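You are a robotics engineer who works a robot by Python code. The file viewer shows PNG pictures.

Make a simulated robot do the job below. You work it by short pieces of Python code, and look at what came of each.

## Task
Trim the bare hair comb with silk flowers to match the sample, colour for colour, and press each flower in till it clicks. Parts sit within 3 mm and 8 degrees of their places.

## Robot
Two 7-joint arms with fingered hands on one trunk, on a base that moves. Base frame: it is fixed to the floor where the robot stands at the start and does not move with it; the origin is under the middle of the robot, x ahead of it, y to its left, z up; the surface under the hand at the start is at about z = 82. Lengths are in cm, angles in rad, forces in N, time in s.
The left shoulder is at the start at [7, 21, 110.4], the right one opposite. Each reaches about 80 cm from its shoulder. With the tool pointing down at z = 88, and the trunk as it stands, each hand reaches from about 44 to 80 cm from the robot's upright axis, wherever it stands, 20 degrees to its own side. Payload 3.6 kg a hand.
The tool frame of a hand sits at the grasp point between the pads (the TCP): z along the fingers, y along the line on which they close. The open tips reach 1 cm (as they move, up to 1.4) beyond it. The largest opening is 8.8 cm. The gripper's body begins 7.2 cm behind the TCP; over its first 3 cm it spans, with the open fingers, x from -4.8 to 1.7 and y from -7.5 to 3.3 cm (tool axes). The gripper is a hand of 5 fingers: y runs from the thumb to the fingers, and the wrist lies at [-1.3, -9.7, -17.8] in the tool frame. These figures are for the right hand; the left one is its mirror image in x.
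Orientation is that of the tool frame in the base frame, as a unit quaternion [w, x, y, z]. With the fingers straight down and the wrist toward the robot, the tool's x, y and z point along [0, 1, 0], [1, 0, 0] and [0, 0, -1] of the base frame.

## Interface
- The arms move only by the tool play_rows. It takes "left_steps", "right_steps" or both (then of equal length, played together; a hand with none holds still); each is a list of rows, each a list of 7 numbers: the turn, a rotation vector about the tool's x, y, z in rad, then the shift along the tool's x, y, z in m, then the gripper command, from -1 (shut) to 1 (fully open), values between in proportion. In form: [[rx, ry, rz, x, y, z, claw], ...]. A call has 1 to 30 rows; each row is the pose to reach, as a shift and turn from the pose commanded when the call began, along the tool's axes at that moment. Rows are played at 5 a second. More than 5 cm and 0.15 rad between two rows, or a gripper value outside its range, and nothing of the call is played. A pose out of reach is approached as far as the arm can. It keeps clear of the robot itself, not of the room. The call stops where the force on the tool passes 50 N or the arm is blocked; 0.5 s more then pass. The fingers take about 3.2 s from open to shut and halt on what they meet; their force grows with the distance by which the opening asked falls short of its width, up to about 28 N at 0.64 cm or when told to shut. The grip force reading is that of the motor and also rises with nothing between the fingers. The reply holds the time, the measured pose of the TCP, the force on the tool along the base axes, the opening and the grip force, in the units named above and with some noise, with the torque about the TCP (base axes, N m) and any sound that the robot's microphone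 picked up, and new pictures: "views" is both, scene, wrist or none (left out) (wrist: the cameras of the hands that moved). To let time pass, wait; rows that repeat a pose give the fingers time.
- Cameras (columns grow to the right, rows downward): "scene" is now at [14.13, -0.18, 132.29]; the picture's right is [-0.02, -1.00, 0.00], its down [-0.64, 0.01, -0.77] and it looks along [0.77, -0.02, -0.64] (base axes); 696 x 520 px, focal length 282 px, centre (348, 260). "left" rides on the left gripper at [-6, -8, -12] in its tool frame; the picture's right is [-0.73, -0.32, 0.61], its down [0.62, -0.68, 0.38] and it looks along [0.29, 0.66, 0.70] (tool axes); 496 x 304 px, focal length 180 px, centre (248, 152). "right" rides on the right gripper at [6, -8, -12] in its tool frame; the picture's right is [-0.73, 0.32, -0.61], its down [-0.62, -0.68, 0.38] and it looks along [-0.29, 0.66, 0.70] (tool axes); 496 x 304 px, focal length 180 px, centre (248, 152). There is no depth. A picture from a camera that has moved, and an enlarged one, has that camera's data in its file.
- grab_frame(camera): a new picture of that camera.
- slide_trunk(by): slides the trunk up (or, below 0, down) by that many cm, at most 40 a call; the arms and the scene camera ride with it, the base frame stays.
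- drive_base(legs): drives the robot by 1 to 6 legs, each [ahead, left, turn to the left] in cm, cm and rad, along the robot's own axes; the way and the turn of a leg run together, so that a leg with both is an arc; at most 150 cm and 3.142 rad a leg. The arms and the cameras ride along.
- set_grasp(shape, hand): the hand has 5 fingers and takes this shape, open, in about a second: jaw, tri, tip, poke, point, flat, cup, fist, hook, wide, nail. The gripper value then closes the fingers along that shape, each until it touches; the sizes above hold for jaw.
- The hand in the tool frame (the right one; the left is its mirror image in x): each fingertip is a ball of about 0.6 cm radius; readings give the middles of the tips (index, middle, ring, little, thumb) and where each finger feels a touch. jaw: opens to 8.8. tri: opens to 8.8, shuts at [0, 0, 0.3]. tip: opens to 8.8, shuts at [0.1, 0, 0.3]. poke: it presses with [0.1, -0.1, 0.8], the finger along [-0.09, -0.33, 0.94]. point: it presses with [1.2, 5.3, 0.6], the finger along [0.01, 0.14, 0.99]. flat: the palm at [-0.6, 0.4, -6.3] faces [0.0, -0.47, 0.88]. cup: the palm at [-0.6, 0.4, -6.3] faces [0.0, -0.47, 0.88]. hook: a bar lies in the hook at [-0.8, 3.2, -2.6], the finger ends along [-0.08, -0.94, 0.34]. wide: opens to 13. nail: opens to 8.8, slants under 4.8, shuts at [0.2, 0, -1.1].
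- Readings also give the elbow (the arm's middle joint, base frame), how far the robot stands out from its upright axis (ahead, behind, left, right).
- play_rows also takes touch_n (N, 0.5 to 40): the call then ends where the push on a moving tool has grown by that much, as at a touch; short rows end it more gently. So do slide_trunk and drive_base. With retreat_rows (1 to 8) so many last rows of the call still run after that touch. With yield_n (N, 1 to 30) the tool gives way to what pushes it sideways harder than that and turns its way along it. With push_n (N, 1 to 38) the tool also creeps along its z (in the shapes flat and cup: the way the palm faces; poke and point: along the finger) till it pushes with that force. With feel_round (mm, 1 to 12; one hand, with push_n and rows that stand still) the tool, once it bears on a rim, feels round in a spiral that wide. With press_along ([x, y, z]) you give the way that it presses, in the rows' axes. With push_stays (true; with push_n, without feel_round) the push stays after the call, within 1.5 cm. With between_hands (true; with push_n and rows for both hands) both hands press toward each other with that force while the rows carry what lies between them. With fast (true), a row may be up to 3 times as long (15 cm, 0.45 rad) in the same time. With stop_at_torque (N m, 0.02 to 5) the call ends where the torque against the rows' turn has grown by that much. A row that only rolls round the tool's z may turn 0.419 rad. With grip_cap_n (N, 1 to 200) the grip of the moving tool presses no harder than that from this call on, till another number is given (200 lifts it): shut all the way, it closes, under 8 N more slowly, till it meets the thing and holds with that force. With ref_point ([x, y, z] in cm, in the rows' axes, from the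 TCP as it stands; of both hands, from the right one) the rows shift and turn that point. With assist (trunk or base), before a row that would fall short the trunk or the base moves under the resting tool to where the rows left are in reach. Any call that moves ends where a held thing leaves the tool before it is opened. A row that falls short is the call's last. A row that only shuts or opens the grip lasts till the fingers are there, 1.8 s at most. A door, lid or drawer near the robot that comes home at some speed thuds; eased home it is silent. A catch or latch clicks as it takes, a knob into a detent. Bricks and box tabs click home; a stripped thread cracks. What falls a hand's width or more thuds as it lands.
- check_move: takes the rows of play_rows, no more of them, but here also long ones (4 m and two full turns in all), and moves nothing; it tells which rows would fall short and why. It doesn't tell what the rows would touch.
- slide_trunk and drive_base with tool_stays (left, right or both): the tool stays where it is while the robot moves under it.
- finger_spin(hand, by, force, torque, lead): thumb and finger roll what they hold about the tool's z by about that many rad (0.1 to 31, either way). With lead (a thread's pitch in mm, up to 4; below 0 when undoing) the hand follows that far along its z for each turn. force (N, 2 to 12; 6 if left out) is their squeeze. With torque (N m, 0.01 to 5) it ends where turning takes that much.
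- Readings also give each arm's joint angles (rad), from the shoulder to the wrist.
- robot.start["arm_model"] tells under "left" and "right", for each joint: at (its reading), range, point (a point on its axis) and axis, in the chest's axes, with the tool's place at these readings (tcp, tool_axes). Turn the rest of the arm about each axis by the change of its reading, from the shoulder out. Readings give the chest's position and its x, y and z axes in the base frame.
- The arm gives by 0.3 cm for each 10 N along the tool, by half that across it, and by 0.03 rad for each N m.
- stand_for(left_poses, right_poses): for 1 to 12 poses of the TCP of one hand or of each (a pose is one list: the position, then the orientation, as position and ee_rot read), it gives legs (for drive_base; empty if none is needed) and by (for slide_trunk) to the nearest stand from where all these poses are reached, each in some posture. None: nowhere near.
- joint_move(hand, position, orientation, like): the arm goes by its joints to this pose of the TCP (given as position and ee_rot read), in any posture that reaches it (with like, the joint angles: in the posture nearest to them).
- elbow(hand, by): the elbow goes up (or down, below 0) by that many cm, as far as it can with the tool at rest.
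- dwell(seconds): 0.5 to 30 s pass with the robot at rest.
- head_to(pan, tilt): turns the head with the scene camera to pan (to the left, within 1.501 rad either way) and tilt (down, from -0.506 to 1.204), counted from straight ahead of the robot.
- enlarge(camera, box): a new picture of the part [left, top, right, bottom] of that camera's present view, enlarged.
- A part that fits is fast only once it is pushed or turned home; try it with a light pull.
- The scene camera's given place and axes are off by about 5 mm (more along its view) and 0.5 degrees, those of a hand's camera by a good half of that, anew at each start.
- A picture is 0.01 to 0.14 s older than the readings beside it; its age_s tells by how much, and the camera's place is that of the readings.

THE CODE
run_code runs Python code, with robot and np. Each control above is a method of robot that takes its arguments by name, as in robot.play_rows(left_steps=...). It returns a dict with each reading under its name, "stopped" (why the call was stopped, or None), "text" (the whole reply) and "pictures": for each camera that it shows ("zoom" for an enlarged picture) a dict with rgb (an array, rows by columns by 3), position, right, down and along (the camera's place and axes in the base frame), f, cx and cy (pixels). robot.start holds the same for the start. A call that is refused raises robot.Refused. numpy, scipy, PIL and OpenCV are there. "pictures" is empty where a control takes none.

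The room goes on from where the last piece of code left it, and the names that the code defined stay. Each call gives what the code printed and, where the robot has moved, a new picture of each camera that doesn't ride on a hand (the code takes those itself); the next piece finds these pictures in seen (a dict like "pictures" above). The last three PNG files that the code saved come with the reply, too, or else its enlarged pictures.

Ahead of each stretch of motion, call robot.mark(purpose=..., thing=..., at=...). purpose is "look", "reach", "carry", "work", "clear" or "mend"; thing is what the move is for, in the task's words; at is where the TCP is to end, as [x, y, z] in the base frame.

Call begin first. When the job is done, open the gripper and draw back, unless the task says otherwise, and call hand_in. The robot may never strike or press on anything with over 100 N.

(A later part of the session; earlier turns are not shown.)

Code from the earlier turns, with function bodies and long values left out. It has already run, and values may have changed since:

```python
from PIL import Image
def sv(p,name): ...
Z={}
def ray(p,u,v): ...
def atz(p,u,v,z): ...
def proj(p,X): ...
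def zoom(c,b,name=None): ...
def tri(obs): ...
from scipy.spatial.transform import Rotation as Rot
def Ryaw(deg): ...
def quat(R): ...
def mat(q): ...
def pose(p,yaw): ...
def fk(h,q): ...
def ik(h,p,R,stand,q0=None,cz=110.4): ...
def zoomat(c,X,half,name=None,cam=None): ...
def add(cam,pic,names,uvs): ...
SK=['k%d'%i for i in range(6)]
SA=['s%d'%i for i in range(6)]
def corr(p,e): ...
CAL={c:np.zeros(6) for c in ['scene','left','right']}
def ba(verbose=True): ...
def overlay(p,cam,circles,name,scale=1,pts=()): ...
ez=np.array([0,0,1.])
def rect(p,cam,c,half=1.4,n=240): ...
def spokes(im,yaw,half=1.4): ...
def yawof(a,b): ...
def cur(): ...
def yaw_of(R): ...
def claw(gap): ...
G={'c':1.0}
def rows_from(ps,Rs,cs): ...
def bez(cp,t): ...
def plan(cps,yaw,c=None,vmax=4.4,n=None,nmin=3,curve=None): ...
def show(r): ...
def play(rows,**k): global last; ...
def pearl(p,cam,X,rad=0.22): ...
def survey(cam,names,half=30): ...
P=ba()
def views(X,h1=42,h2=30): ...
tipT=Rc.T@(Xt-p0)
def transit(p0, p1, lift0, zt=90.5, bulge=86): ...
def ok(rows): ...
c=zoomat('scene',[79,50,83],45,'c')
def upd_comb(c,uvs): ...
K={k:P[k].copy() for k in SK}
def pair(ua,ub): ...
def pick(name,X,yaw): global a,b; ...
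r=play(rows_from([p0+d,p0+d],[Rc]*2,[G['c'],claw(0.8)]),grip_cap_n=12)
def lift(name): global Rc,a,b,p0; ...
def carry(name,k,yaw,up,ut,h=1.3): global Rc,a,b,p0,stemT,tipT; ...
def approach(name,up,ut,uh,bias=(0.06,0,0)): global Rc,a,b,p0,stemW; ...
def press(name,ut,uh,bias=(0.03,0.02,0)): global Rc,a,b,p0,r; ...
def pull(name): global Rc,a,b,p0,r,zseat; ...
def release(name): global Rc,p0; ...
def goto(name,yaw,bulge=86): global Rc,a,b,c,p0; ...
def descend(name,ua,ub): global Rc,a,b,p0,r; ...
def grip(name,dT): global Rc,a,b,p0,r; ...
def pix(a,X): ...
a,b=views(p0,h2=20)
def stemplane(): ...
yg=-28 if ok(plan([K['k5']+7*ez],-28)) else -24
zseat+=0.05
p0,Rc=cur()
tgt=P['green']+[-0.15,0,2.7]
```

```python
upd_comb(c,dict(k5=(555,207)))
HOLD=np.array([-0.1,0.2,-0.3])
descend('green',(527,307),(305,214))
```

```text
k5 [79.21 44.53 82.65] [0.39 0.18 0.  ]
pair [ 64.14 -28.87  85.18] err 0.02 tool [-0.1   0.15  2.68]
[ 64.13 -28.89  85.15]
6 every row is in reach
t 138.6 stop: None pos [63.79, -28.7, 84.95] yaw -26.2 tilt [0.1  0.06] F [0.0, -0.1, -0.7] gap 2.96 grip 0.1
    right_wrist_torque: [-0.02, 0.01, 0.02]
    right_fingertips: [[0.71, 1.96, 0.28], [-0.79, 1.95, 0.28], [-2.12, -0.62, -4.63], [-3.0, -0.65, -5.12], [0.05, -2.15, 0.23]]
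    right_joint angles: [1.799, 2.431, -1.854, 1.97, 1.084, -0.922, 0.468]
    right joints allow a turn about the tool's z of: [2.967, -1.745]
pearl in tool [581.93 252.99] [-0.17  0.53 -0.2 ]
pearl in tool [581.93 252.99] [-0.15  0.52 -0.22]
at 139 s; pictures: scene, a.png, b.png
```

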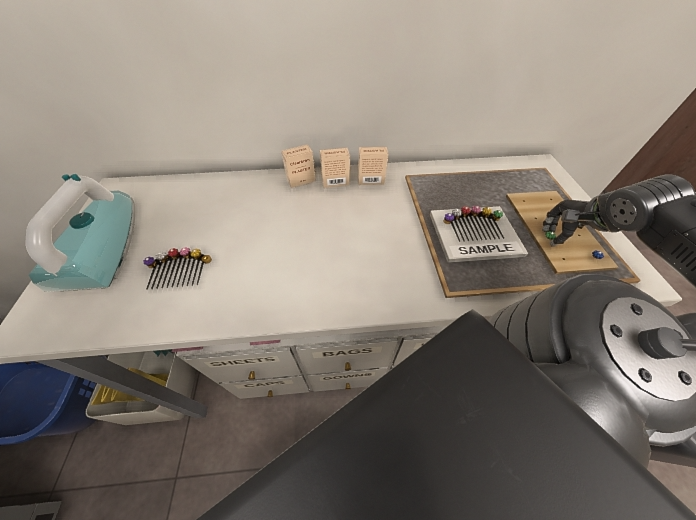

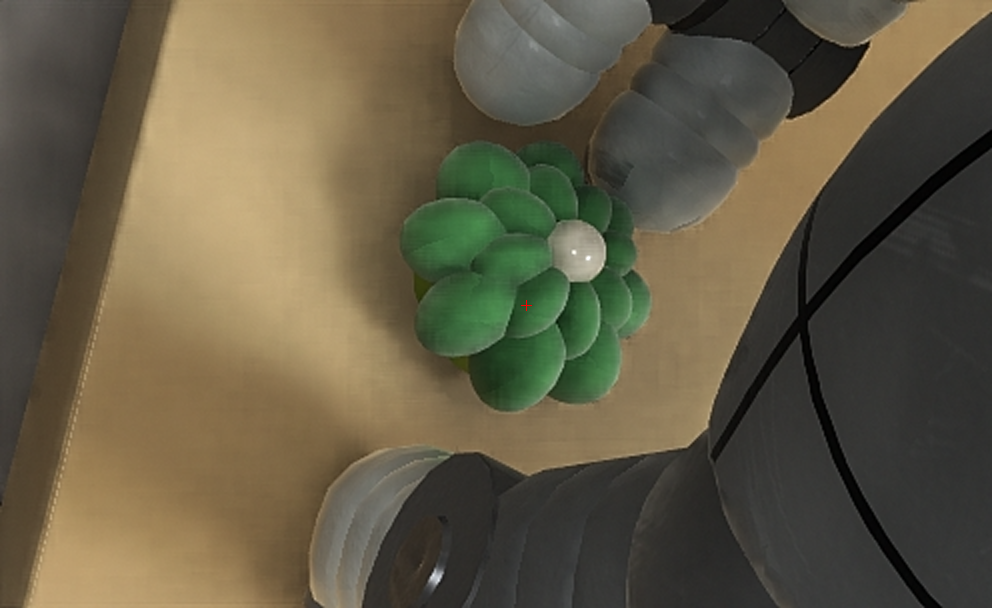

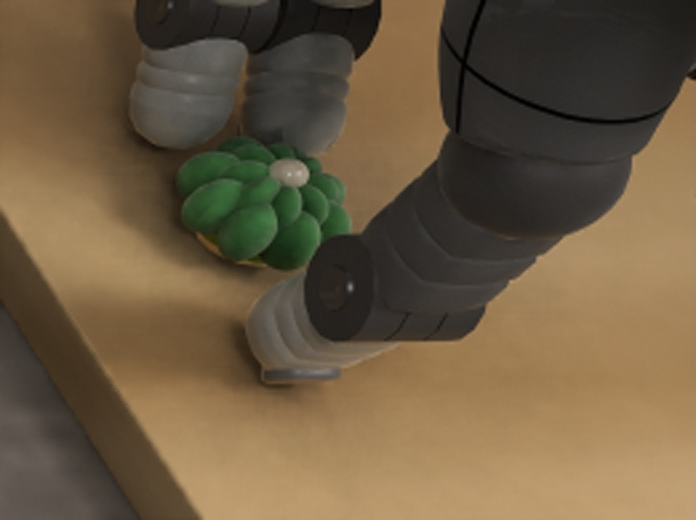

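```python
pair((578,251),(289,173))
grip('green',[-0.06,0.23,0.0])
```

```text
pair [ 64.38 -29.33  84.79] err 0.02 tool [-0.31  0.8   0.16]
t 140.3 stop: None pos [63.85, -28.89, 84.94] yaw -26.2 tilt [ 0.16 -0.04] F [1.9, -1.3, 2.7] gap 1.33 grip 12.3
    right_wrist_torque: [0.01, -0.05, 0.01]
    right_fingertips: [[0.78, 1.04, 0.4], [-0.68, 1.3, 0.32], [-1.99, -0.63, -5.1], [-3.0, -0.68, -5.66], [0.06, -1.4, 0.26]]
    right_touch: [[0.71, 0.95, 0.46], [-0.49, 0.97, 0.31], -, -, [-0.04, -0.99, 0.17]]
    right_joint angles: [1.801, 2.426, -1.855, 1.962, 1.086, -0.918, 0.466]
    right joints allow a turn about the tool's z of: [2.967, -1.745]
t 142.0 stop: None pos [63.86, -28.96, 88.16] yaw -26.2 tilt [0. 0.] F [-0.6, 0.2, -0.2] gap 1.21 grip 8.3
    right_wrist_torque: [0.02, -0.01, 0.01]
    right_fingertips: [[0.78, 1.04, 0.4], [-0.85, 1.14, 0.34], [-2.16, -0.4, -5.45], [-3.07, -0.34, -5.99], [0.09, -1.55, 0.2]]
    right_touch: [[0.62, 0.8, 0.41], [-0.53, 0.92, 0.27], -, -, [-0.06, -1.02, 0.29]]
    right_joint angles: [1.775, 2.424, -1.745, 1.981, 1.154, -0.995, 0.443]
    right joints allow a turn about the tool's z of: [2.793, -1.571]
at 142 s; pictures: scene, a.png, b.png
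```

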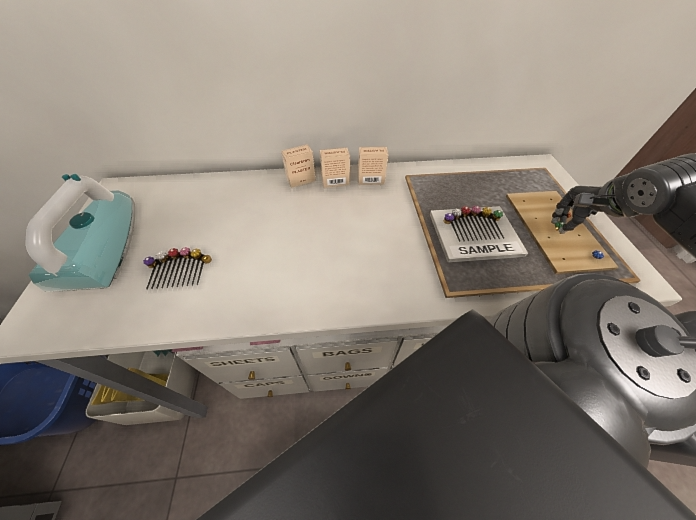

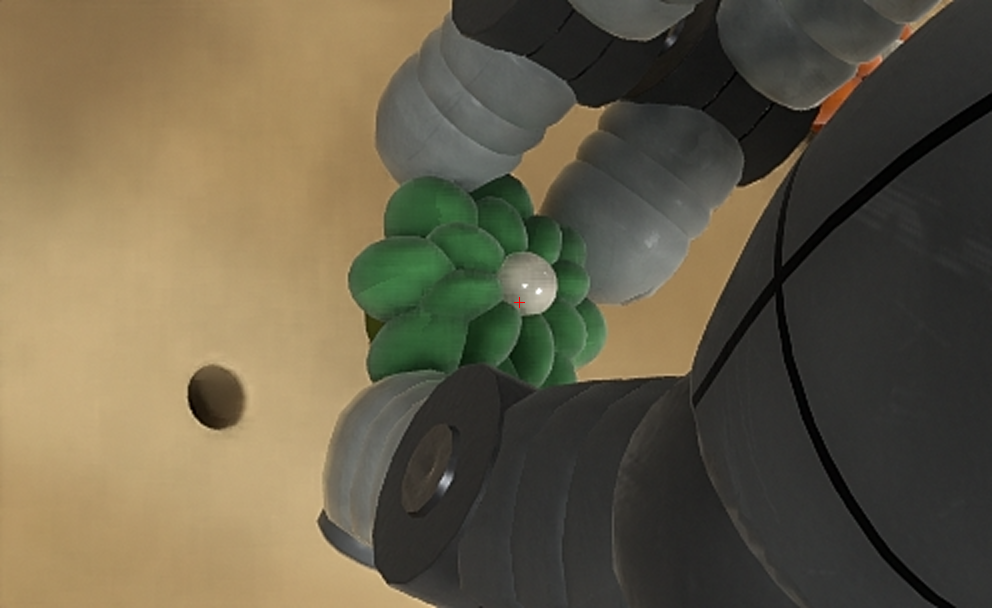

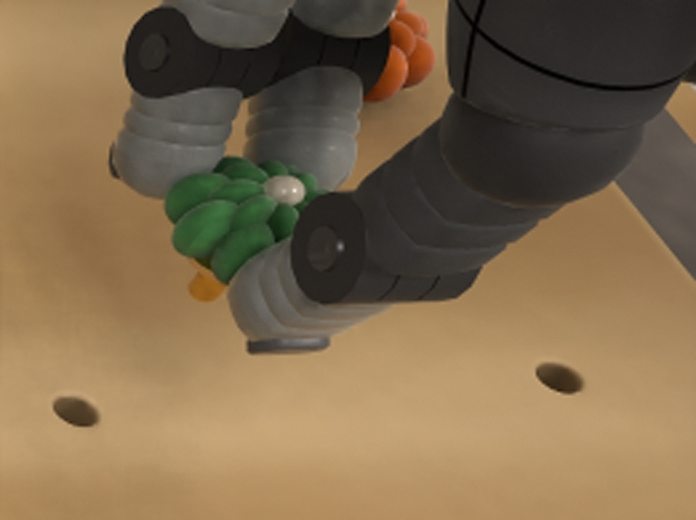

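```python
def carry(name,k,yaw,up,ut,h=1.5,bulge=86):
    global a,b,p0,Rc,stemT,tipT
    p0,Rc=cur();Xp=pair(*up);Xt=pair(*ut);stemT=Rc.T@(Xt-Xp)
    Xp=atz(corr(a,CAL['right']),up[0][0]/2,up[0][1]/2,p0[2]+0.22);tipT=Rc.T@(Xp-p0)+stemT
    lean=np.degrees(np.arctan(np.hypot(*stemT[:2])/stemT[2]));print('stem',stemT,'lean %.1f'%lean,tipT)
    if lean>6: return
    tgt=K[k]+h*ez-Ryaw(yaw)@tipT
    rows=plan([],yaw,curve=transit(tgt,p0,1.0,zt=90.5,bulge=bulge)[::-1],vmax=4.6)
    if not ok(rows): return
    robot.mark(purpose='carry',thing=name+' silk flower',at=[float(x) for x in tgt])
    r=play(rows);p0,Rc=cur();print('err',p0-tgt);a,b=views(p0-2*ez,h2=24)
carry('green','k5',-26,((527,284),(284,190)),((387,350),(204,289)),bulge=101)
```

```text
pair [ 63.89 -28.78  88.49] err 0.02 tool [ 0.18 -0.05 -0.33]
pair [ 63.85 -28.8   86.65] err 0.01 tool [ 0.14 -0.08  1.51]
stem [-0.04 -0.02  1.83] lean 1.4 [ 0.07 -0.01  1.61]
23 every row is in reach
t 147.9 stop: None pos [79.09, 44.56, 85.74] yaw -25.8 tilt [ 0.63 -0.14] F [0.7, -0.1, -0.2] gap 1.31 grip 11.4
    right_wrist_torque: [0.01, -0.02, -0.02]
    right_fingertips: [[0.78, 1.04, 0.4], [-0.85, 1.14, 0.34], [-2.23, -0.27, -5.54], [-3.07, -0.34, -5.99], [0.0, -1.48, 0.17]]
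    right_touch: [[0.7, 0.8, 0.4], [-0.54, 0.91, 0.25], -, -, [0.05, -0.92, 0.17]]
    right_joint angles: [1.796, -0.038, -2.145, 1.292, 1.377, -1.41, 2.154]
    right joints allow a turn about the tool's z of: [0.349, -1.396]
err [-0.1   0.1  -0.02]
at 148 s; pictures: scene, a.png, b.png
```

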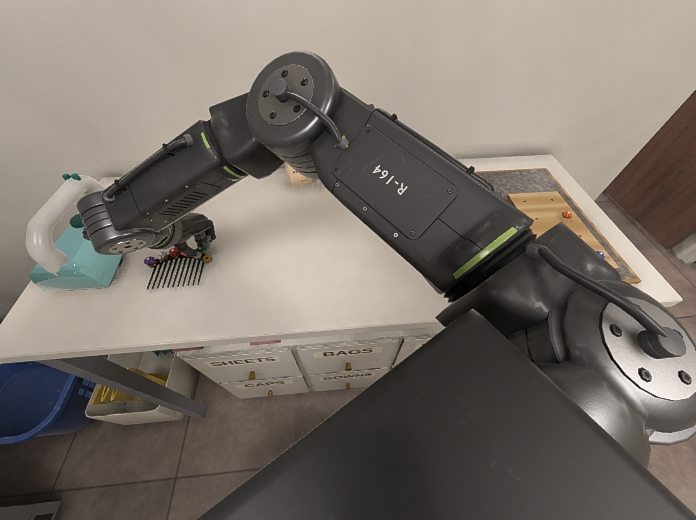

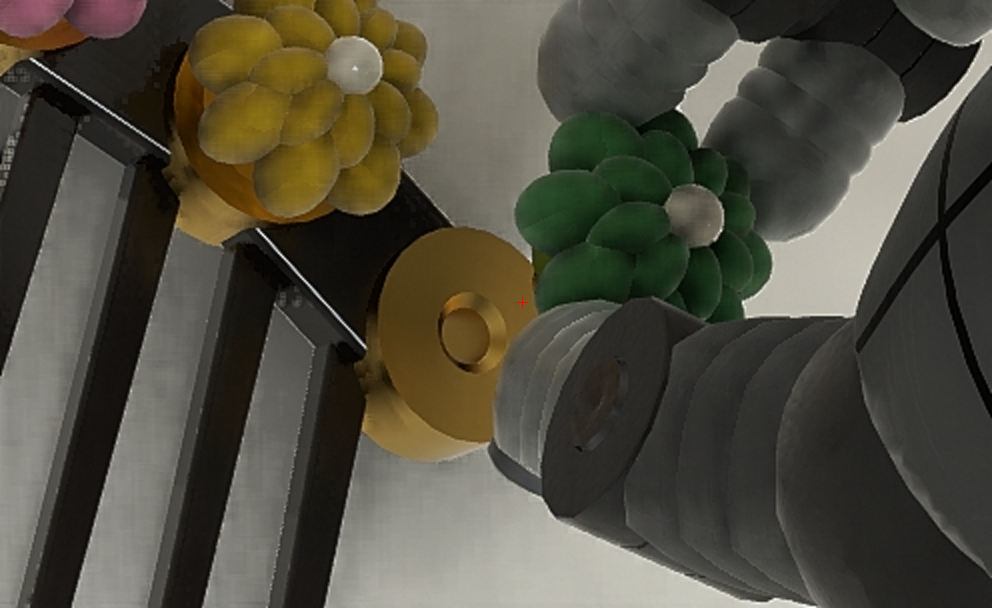

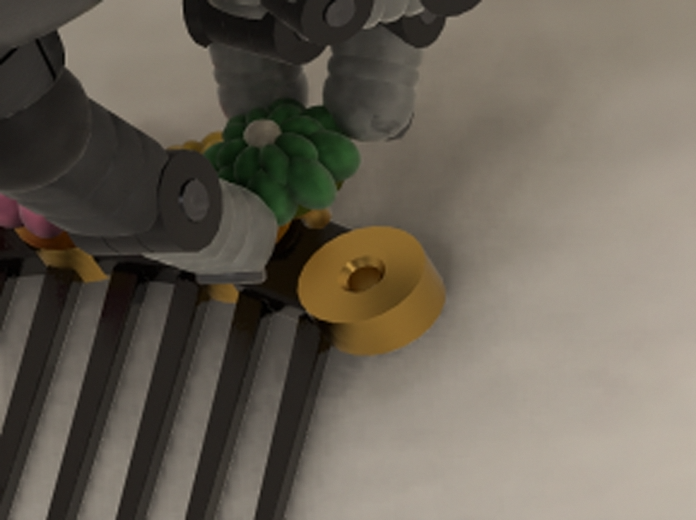

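```python
if ok(plan([p0-2.3*ez],Rc)):
    approach('green',((695,215),(262,132)),((557,282),(316,216)),((472,333),(362,274)),bias=(0.0,0.0,0.08))
```

```text
3 every row is in reach
pair [79.16 44.57 86.02] err 0.00 tool [ 0.04  0.07 -0.27]
pair [79.12 44.54 84.18] err 0.03 tool [-0.    0.02  1.56]
pair [79.08 44.44 82.79] err 0.01 tool [-0.12  0.01  2.95]
stem [-0.04 -0.02 -1.84] offset [-0.04 -0.11 -1.39]
t 148.9 stop: None pos [79.1, 44.43, 85.09] yaw -25.8 tilt [ 0.63 -0.14] F [0.6, -0.2, 0.0] gap 1.28 grip 12.0
    right_wrist_torque: [0.01, -0.02, 0.04]
    right_fingertips: [[0.78, 1.04, 0.4], [-0.85, 1.14, 0.34], [-2.23, -0.27, -5.54], [-3.07, -0.34, -5.99], [0.0, -1.48, 0.17]]
    right_touch: [[0.71, 0.84, 0.39], [-0.48, 0.86, 0.32], -, -, [0.15, -1.0, 0.17]]
    right_joint angles: [1.782, -0.037, -2.152, 1.292, 1.365, -1.401, 2.162]
    right joints allow a turn about the tool's z of: [0.349, -1.396]
at 149 s; pictures: scene, a.png, b.png
```

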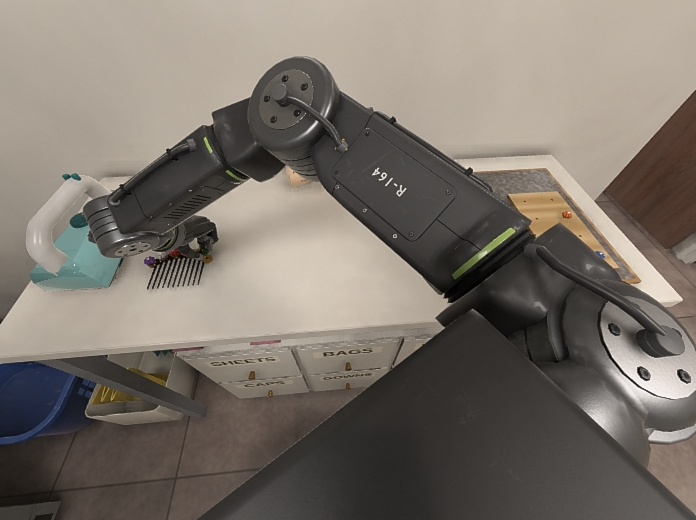

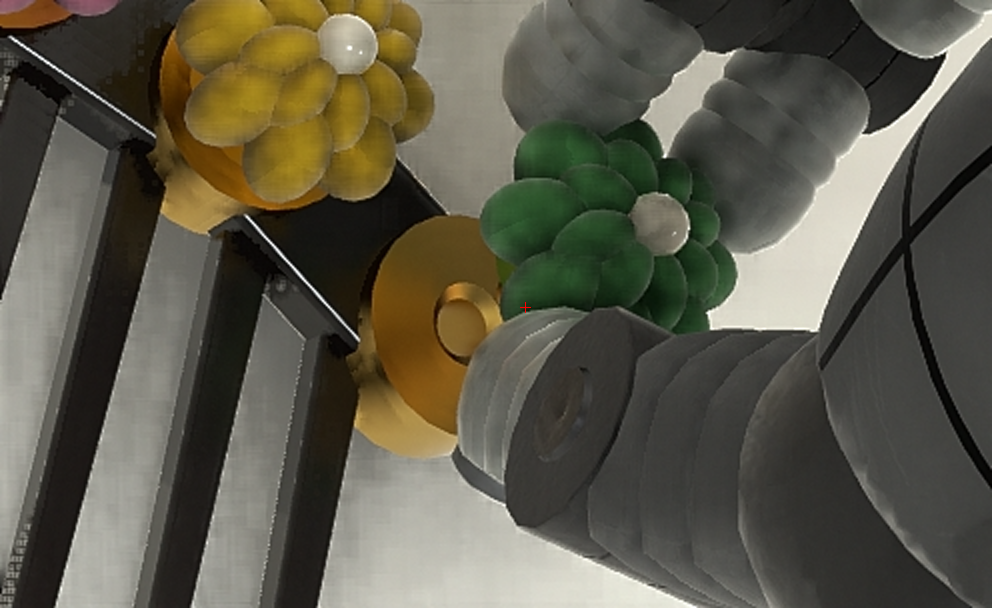

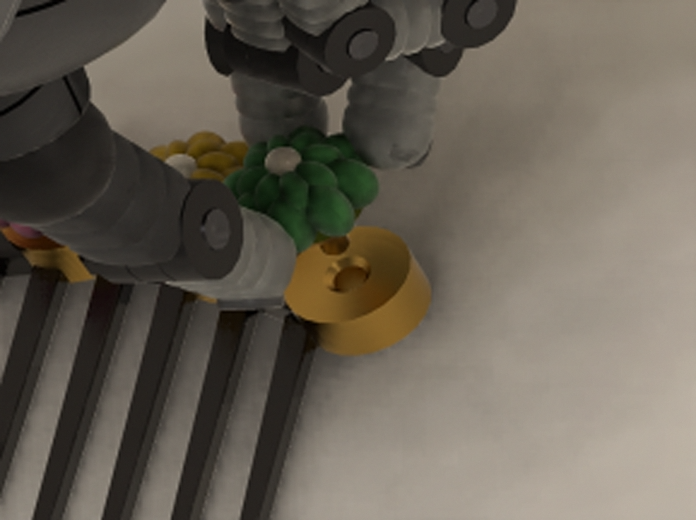

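```python
press('green',((521,291),(335,243)),((468,323),(348,273)),bias=(0.0,0.0,0))
Image.open('a.png').save('c.png')
if 'snap' in r['text']: pull('green')
```

```text
pair [79.23 44.38 83.4 ] err 0.06 tool [0.   0.12 1.69]
pair [79.15 44.44 82.76] err 0.03 tool [0.02 0.01 2.33]
offset [-0.09  0.06 -0.64]
t 151.1 stop: None pos [79.03, 44.4, 83.71] yaw -25.8 tilt [ 0.63 -0.14] F [-0.2, 0.6, 6.9] gap 1.36 grip 11.8
    right_wrist_torque: [0.0, -0.01, -0.02]
    right_fingertips: [[0.86, 0.98, 0.26], [-0.85, 1.14, 0.34], [-2.23, -0.27, -5.54], [-3.07, -0.34, -5.99], [0.09, -1.45, 0.2]]
    right_touch: [[0.66, 0.76, 0.35], [-0.48, 0.96, 0.28], -, -, [0.1, -1.1, 0.13]]
    right_joint angles: [1.737, -0.037, -2.136, 1.274, 1.323, -1.41, 2.169]
    right joints allow a turn about the tool's z of: [0.349, -1.396]
    heard: snap
t 151.9 stop: None pos [78.97, 44.4, 84.06] yaw -25.8 tilt [ 0.63 -0.14] F [0.0, -0.4, -0.4] gap 1.35 grip 12.1
    right_wrist_torque: [-0.01, -0.03, 0.0]
    right_fingertips: [[0.86, 0.98, 0.26], [-0.85, 1.14, 0.34], [-2.23, -0.27, -5.54], [-3.07, -0.34, -5.99], [0.09, -1.45, 0.2]]
    right_touch: [[0.67, 0.81, 0.28], [-0.51, 0.91, 0.34], -, -, [0.0, -1.06, 0.19]]
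    right_joint angles: [1.745, -0.031, -2.129, 1.283, 1.326, -1.417, 2.164]
    right joints allow a turn about the tool's z of: [0.349, -1.396]
at 152 s; pictures: scene, c.png, a.png, b.png
```

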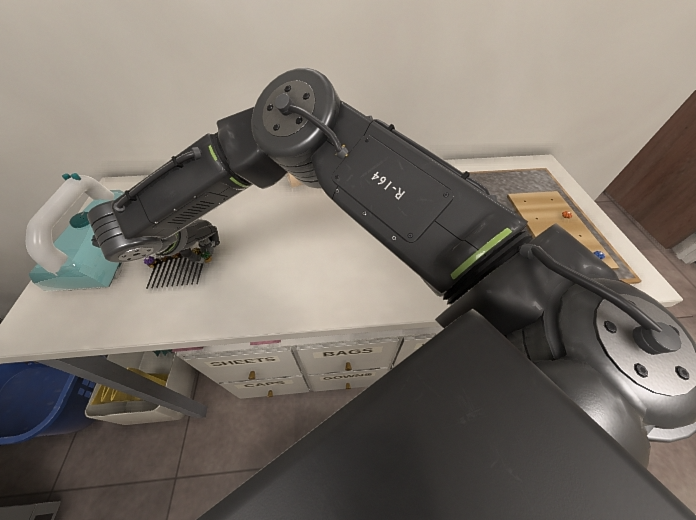

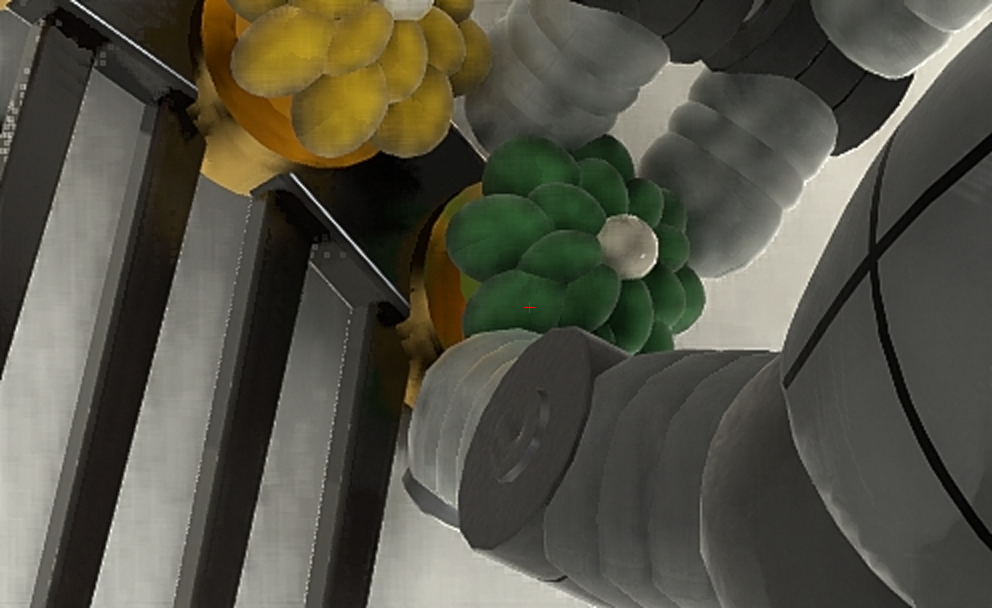

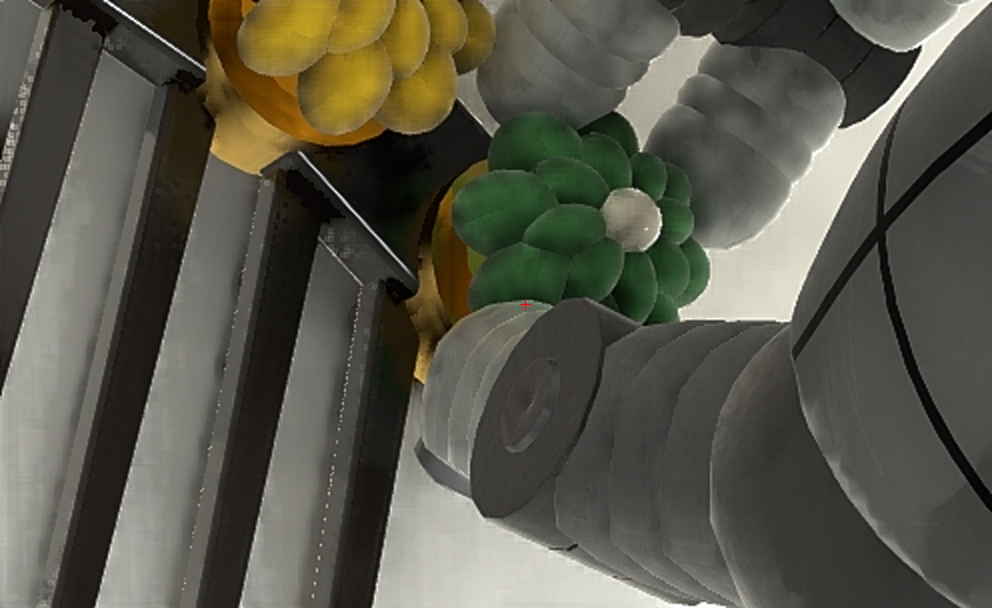

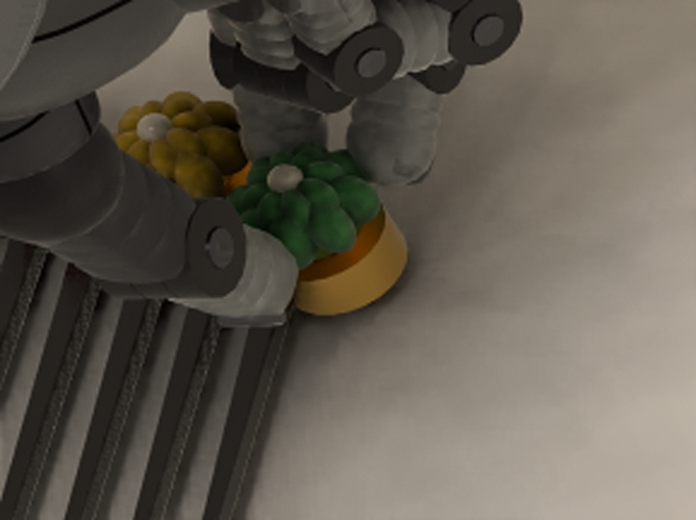

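```python
zseat+=0.03
release('green')
p0,Rc=cur();tgt=np.array([80,24,101.])
s0=p0+1.5*ez
cv=np.vstack([np.linspace(p0,s0,10)[:-1],bez([s0,s0+9*ez,[80,34,99],tgt],np.linspace(0,1,300))])
rows=plan([],10,curve=cv,n=14);c0=G['c']
for i,row in enumerate(rows):
    row[6]=float(c0+(1-c0)*np.clip((i-3)/9,0,1))
    w=float(np.clip((i-2)/11,0,1));row[:3]=[float(x) for x in np.array(rows[-1][:3])*(3*w*w-2*w**3)]
if ok(rows):
    robot.mark(purpose='clear',thing='hair comb',at=[float(x) for x in tgt])
    r=play(rows)
    fs=zoomat('scene',[79,50,83],45,'a');fl_=zoomat('left',[80,50,83.3],46,'b');zoomat('scene',[72,-15,85],50,'c')
```

```text
t 153.9 stop: None pos [79.11, 44.4, 83.87] yaw -25.8 tilt [ 0.63 -0.14] F [-0.1, 0.2, 0.0] gap 3.32 grip 0.0
    right_wrist_torque: [0.0, -0.02, -0.01]
    right_fingertips: [[0.83, 2.29, 0.27], [-0.74, 2.21, 0.34], [-2.12, -0.63, -4.77], [-3.06, -0.72, -5.23], [0.01, -2.3, 0.21]]
    right_joint angles: [1.742, -0.03, -2.131, 1.281, 1.323, -1.415, 2.166]
    right joints allow a turn about the tool's z of: [0.349, -1.396]
14 every row is in reach
t 157.9 stop: None pos [80.13, 23.89, 100.94] yaw 9.8 tilt [-0.09  0.07] F [0.6, 0.2, -0.2] gap 8.15 grip 0.2
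    right_wrist_torque: [0.02, 0.02, -0.02]
    right_fingertips: [[0.77, 4.95, 0.16], [-0.7, 5.03, 0.35], [-2.12, -0.63, -4.77], [-3.01, -0.67, -5.21], [0.0, -5.01, 0.16]]
    right_joint angles: [2.306, 0.841, -2.189, 2.039, 1.33, -1.15, 1.386]
    right joints allow a turn about the tool's z of: [1.222, -2.094]
at 159 s; pictures: scene, a.png, b.png, c.png
```

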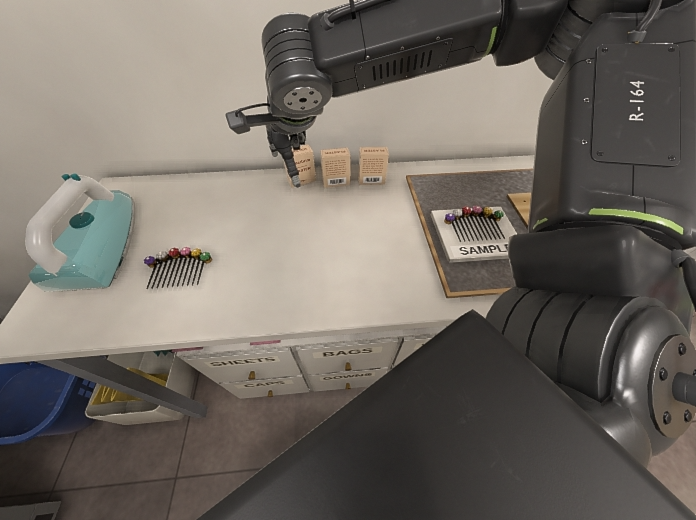

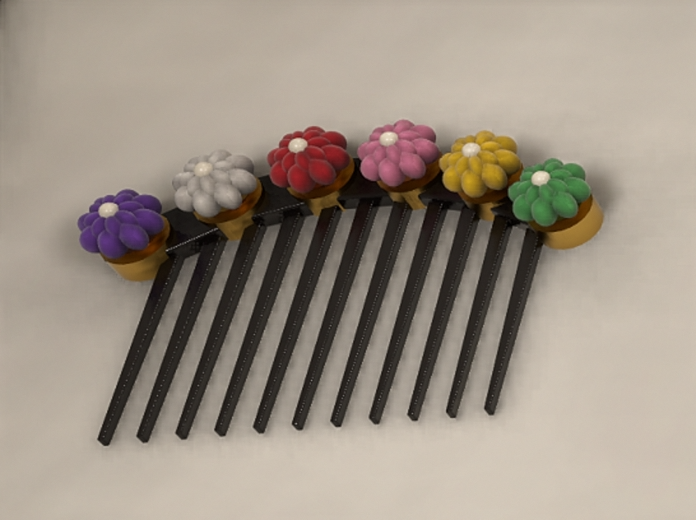

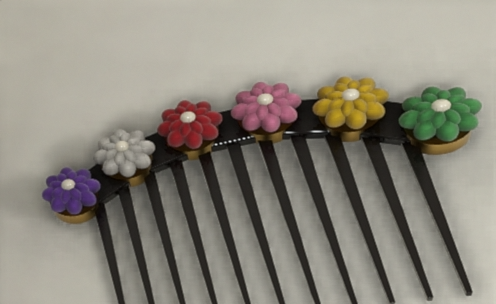

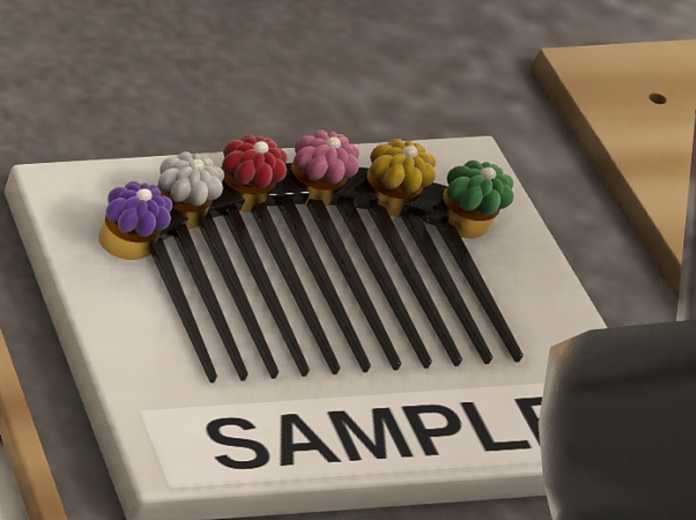

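```python
us=[(108,210),(203,169),(297,145),(388,139),(471,149),(540,178)];ul=[(68,184),(122,146),(187,117),(265,99),(351,95),(441,105)]
F=np.array([tri([(corr(fs,CAL['scene']),*u),(corr(fl_,CAL['left']),*v)])[0] for u,v in zip(us,ul)])
fr=robot.grab_frame(camera='right')['pictures']['right']
for i in range(6):
    p=zoomat('right',F[i],42,None,fr);bb=pearl(p,'right',F[i]) if i!=1 else None
    if bb is not None: F[i]=tri([(corr(fs,CAL['scene']),*us[i]),(corr(fl_,CAL['left']),*ul[i]),(corr(p,CAL['right']),*bb[1])])[0]
Sm=np.array([P[n] for n in SA])
Rr,_=Rot.align_vectors(F-F.mean(0),Sm-Sm.mean(0))
print(F,'\nheight over sockets',F[:,2]-82.65,'\nturn',Rr.as_rotvec(degrees=True),'\nresid',np.linalg.norm(F-F.mean(0)-Rr.apply(Sm-Sm.mean(0)),axis=1))
print('comb shift',F.mean(0)[:2]-np.mean([P[k] for k in SK],0)[:2])
t1=[spokes(rect(fl_,'left',atz(corr(fl_,CAL['left']),*v,83.92)-0.55*ez,n=200),yawof(F[0],F[5])) for v in ul]
t2=[spokes(rect(Z['rsa'],'right',P[n]-0.55*ez,n=200),-10.2) for n in SA]
Image.fromarray(np.vstack([np.hstack(t1),np.hstack(t2)])).save('o.png')
zoomat('right',F.mean(0),85,'a',fr);
```

```text
[[81.21 55.76 83.81]
 [81.97 53.44 83.94]
 [82.18 51.01 83.9 ]
 [81.75 48.57 83.91]
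 [80.72 46.33 83.94]
 [79.17 44.43 83.94]] 
height over sockets [1.16 1.29 1.25 1.26 1.29 1.29] 
turn [-0.65 -1.13  0.01] 
resid [0.05 0.06 0.04 0.02 0.04 0.04]
comb shift [0.34 0.11]
at 162 s; pictures: o.png, a.png
```

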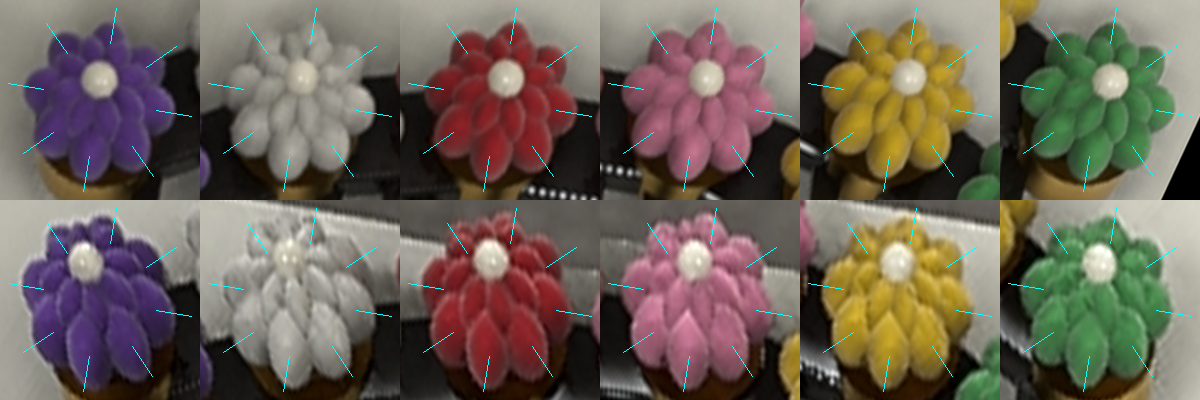

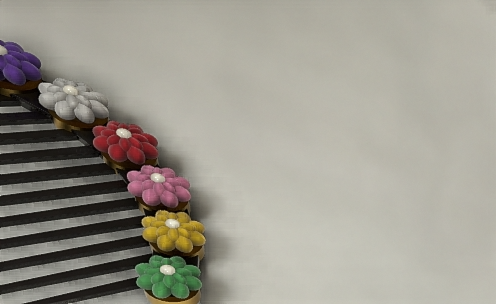

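Request:
hand_in()

```text
Handed in.
```

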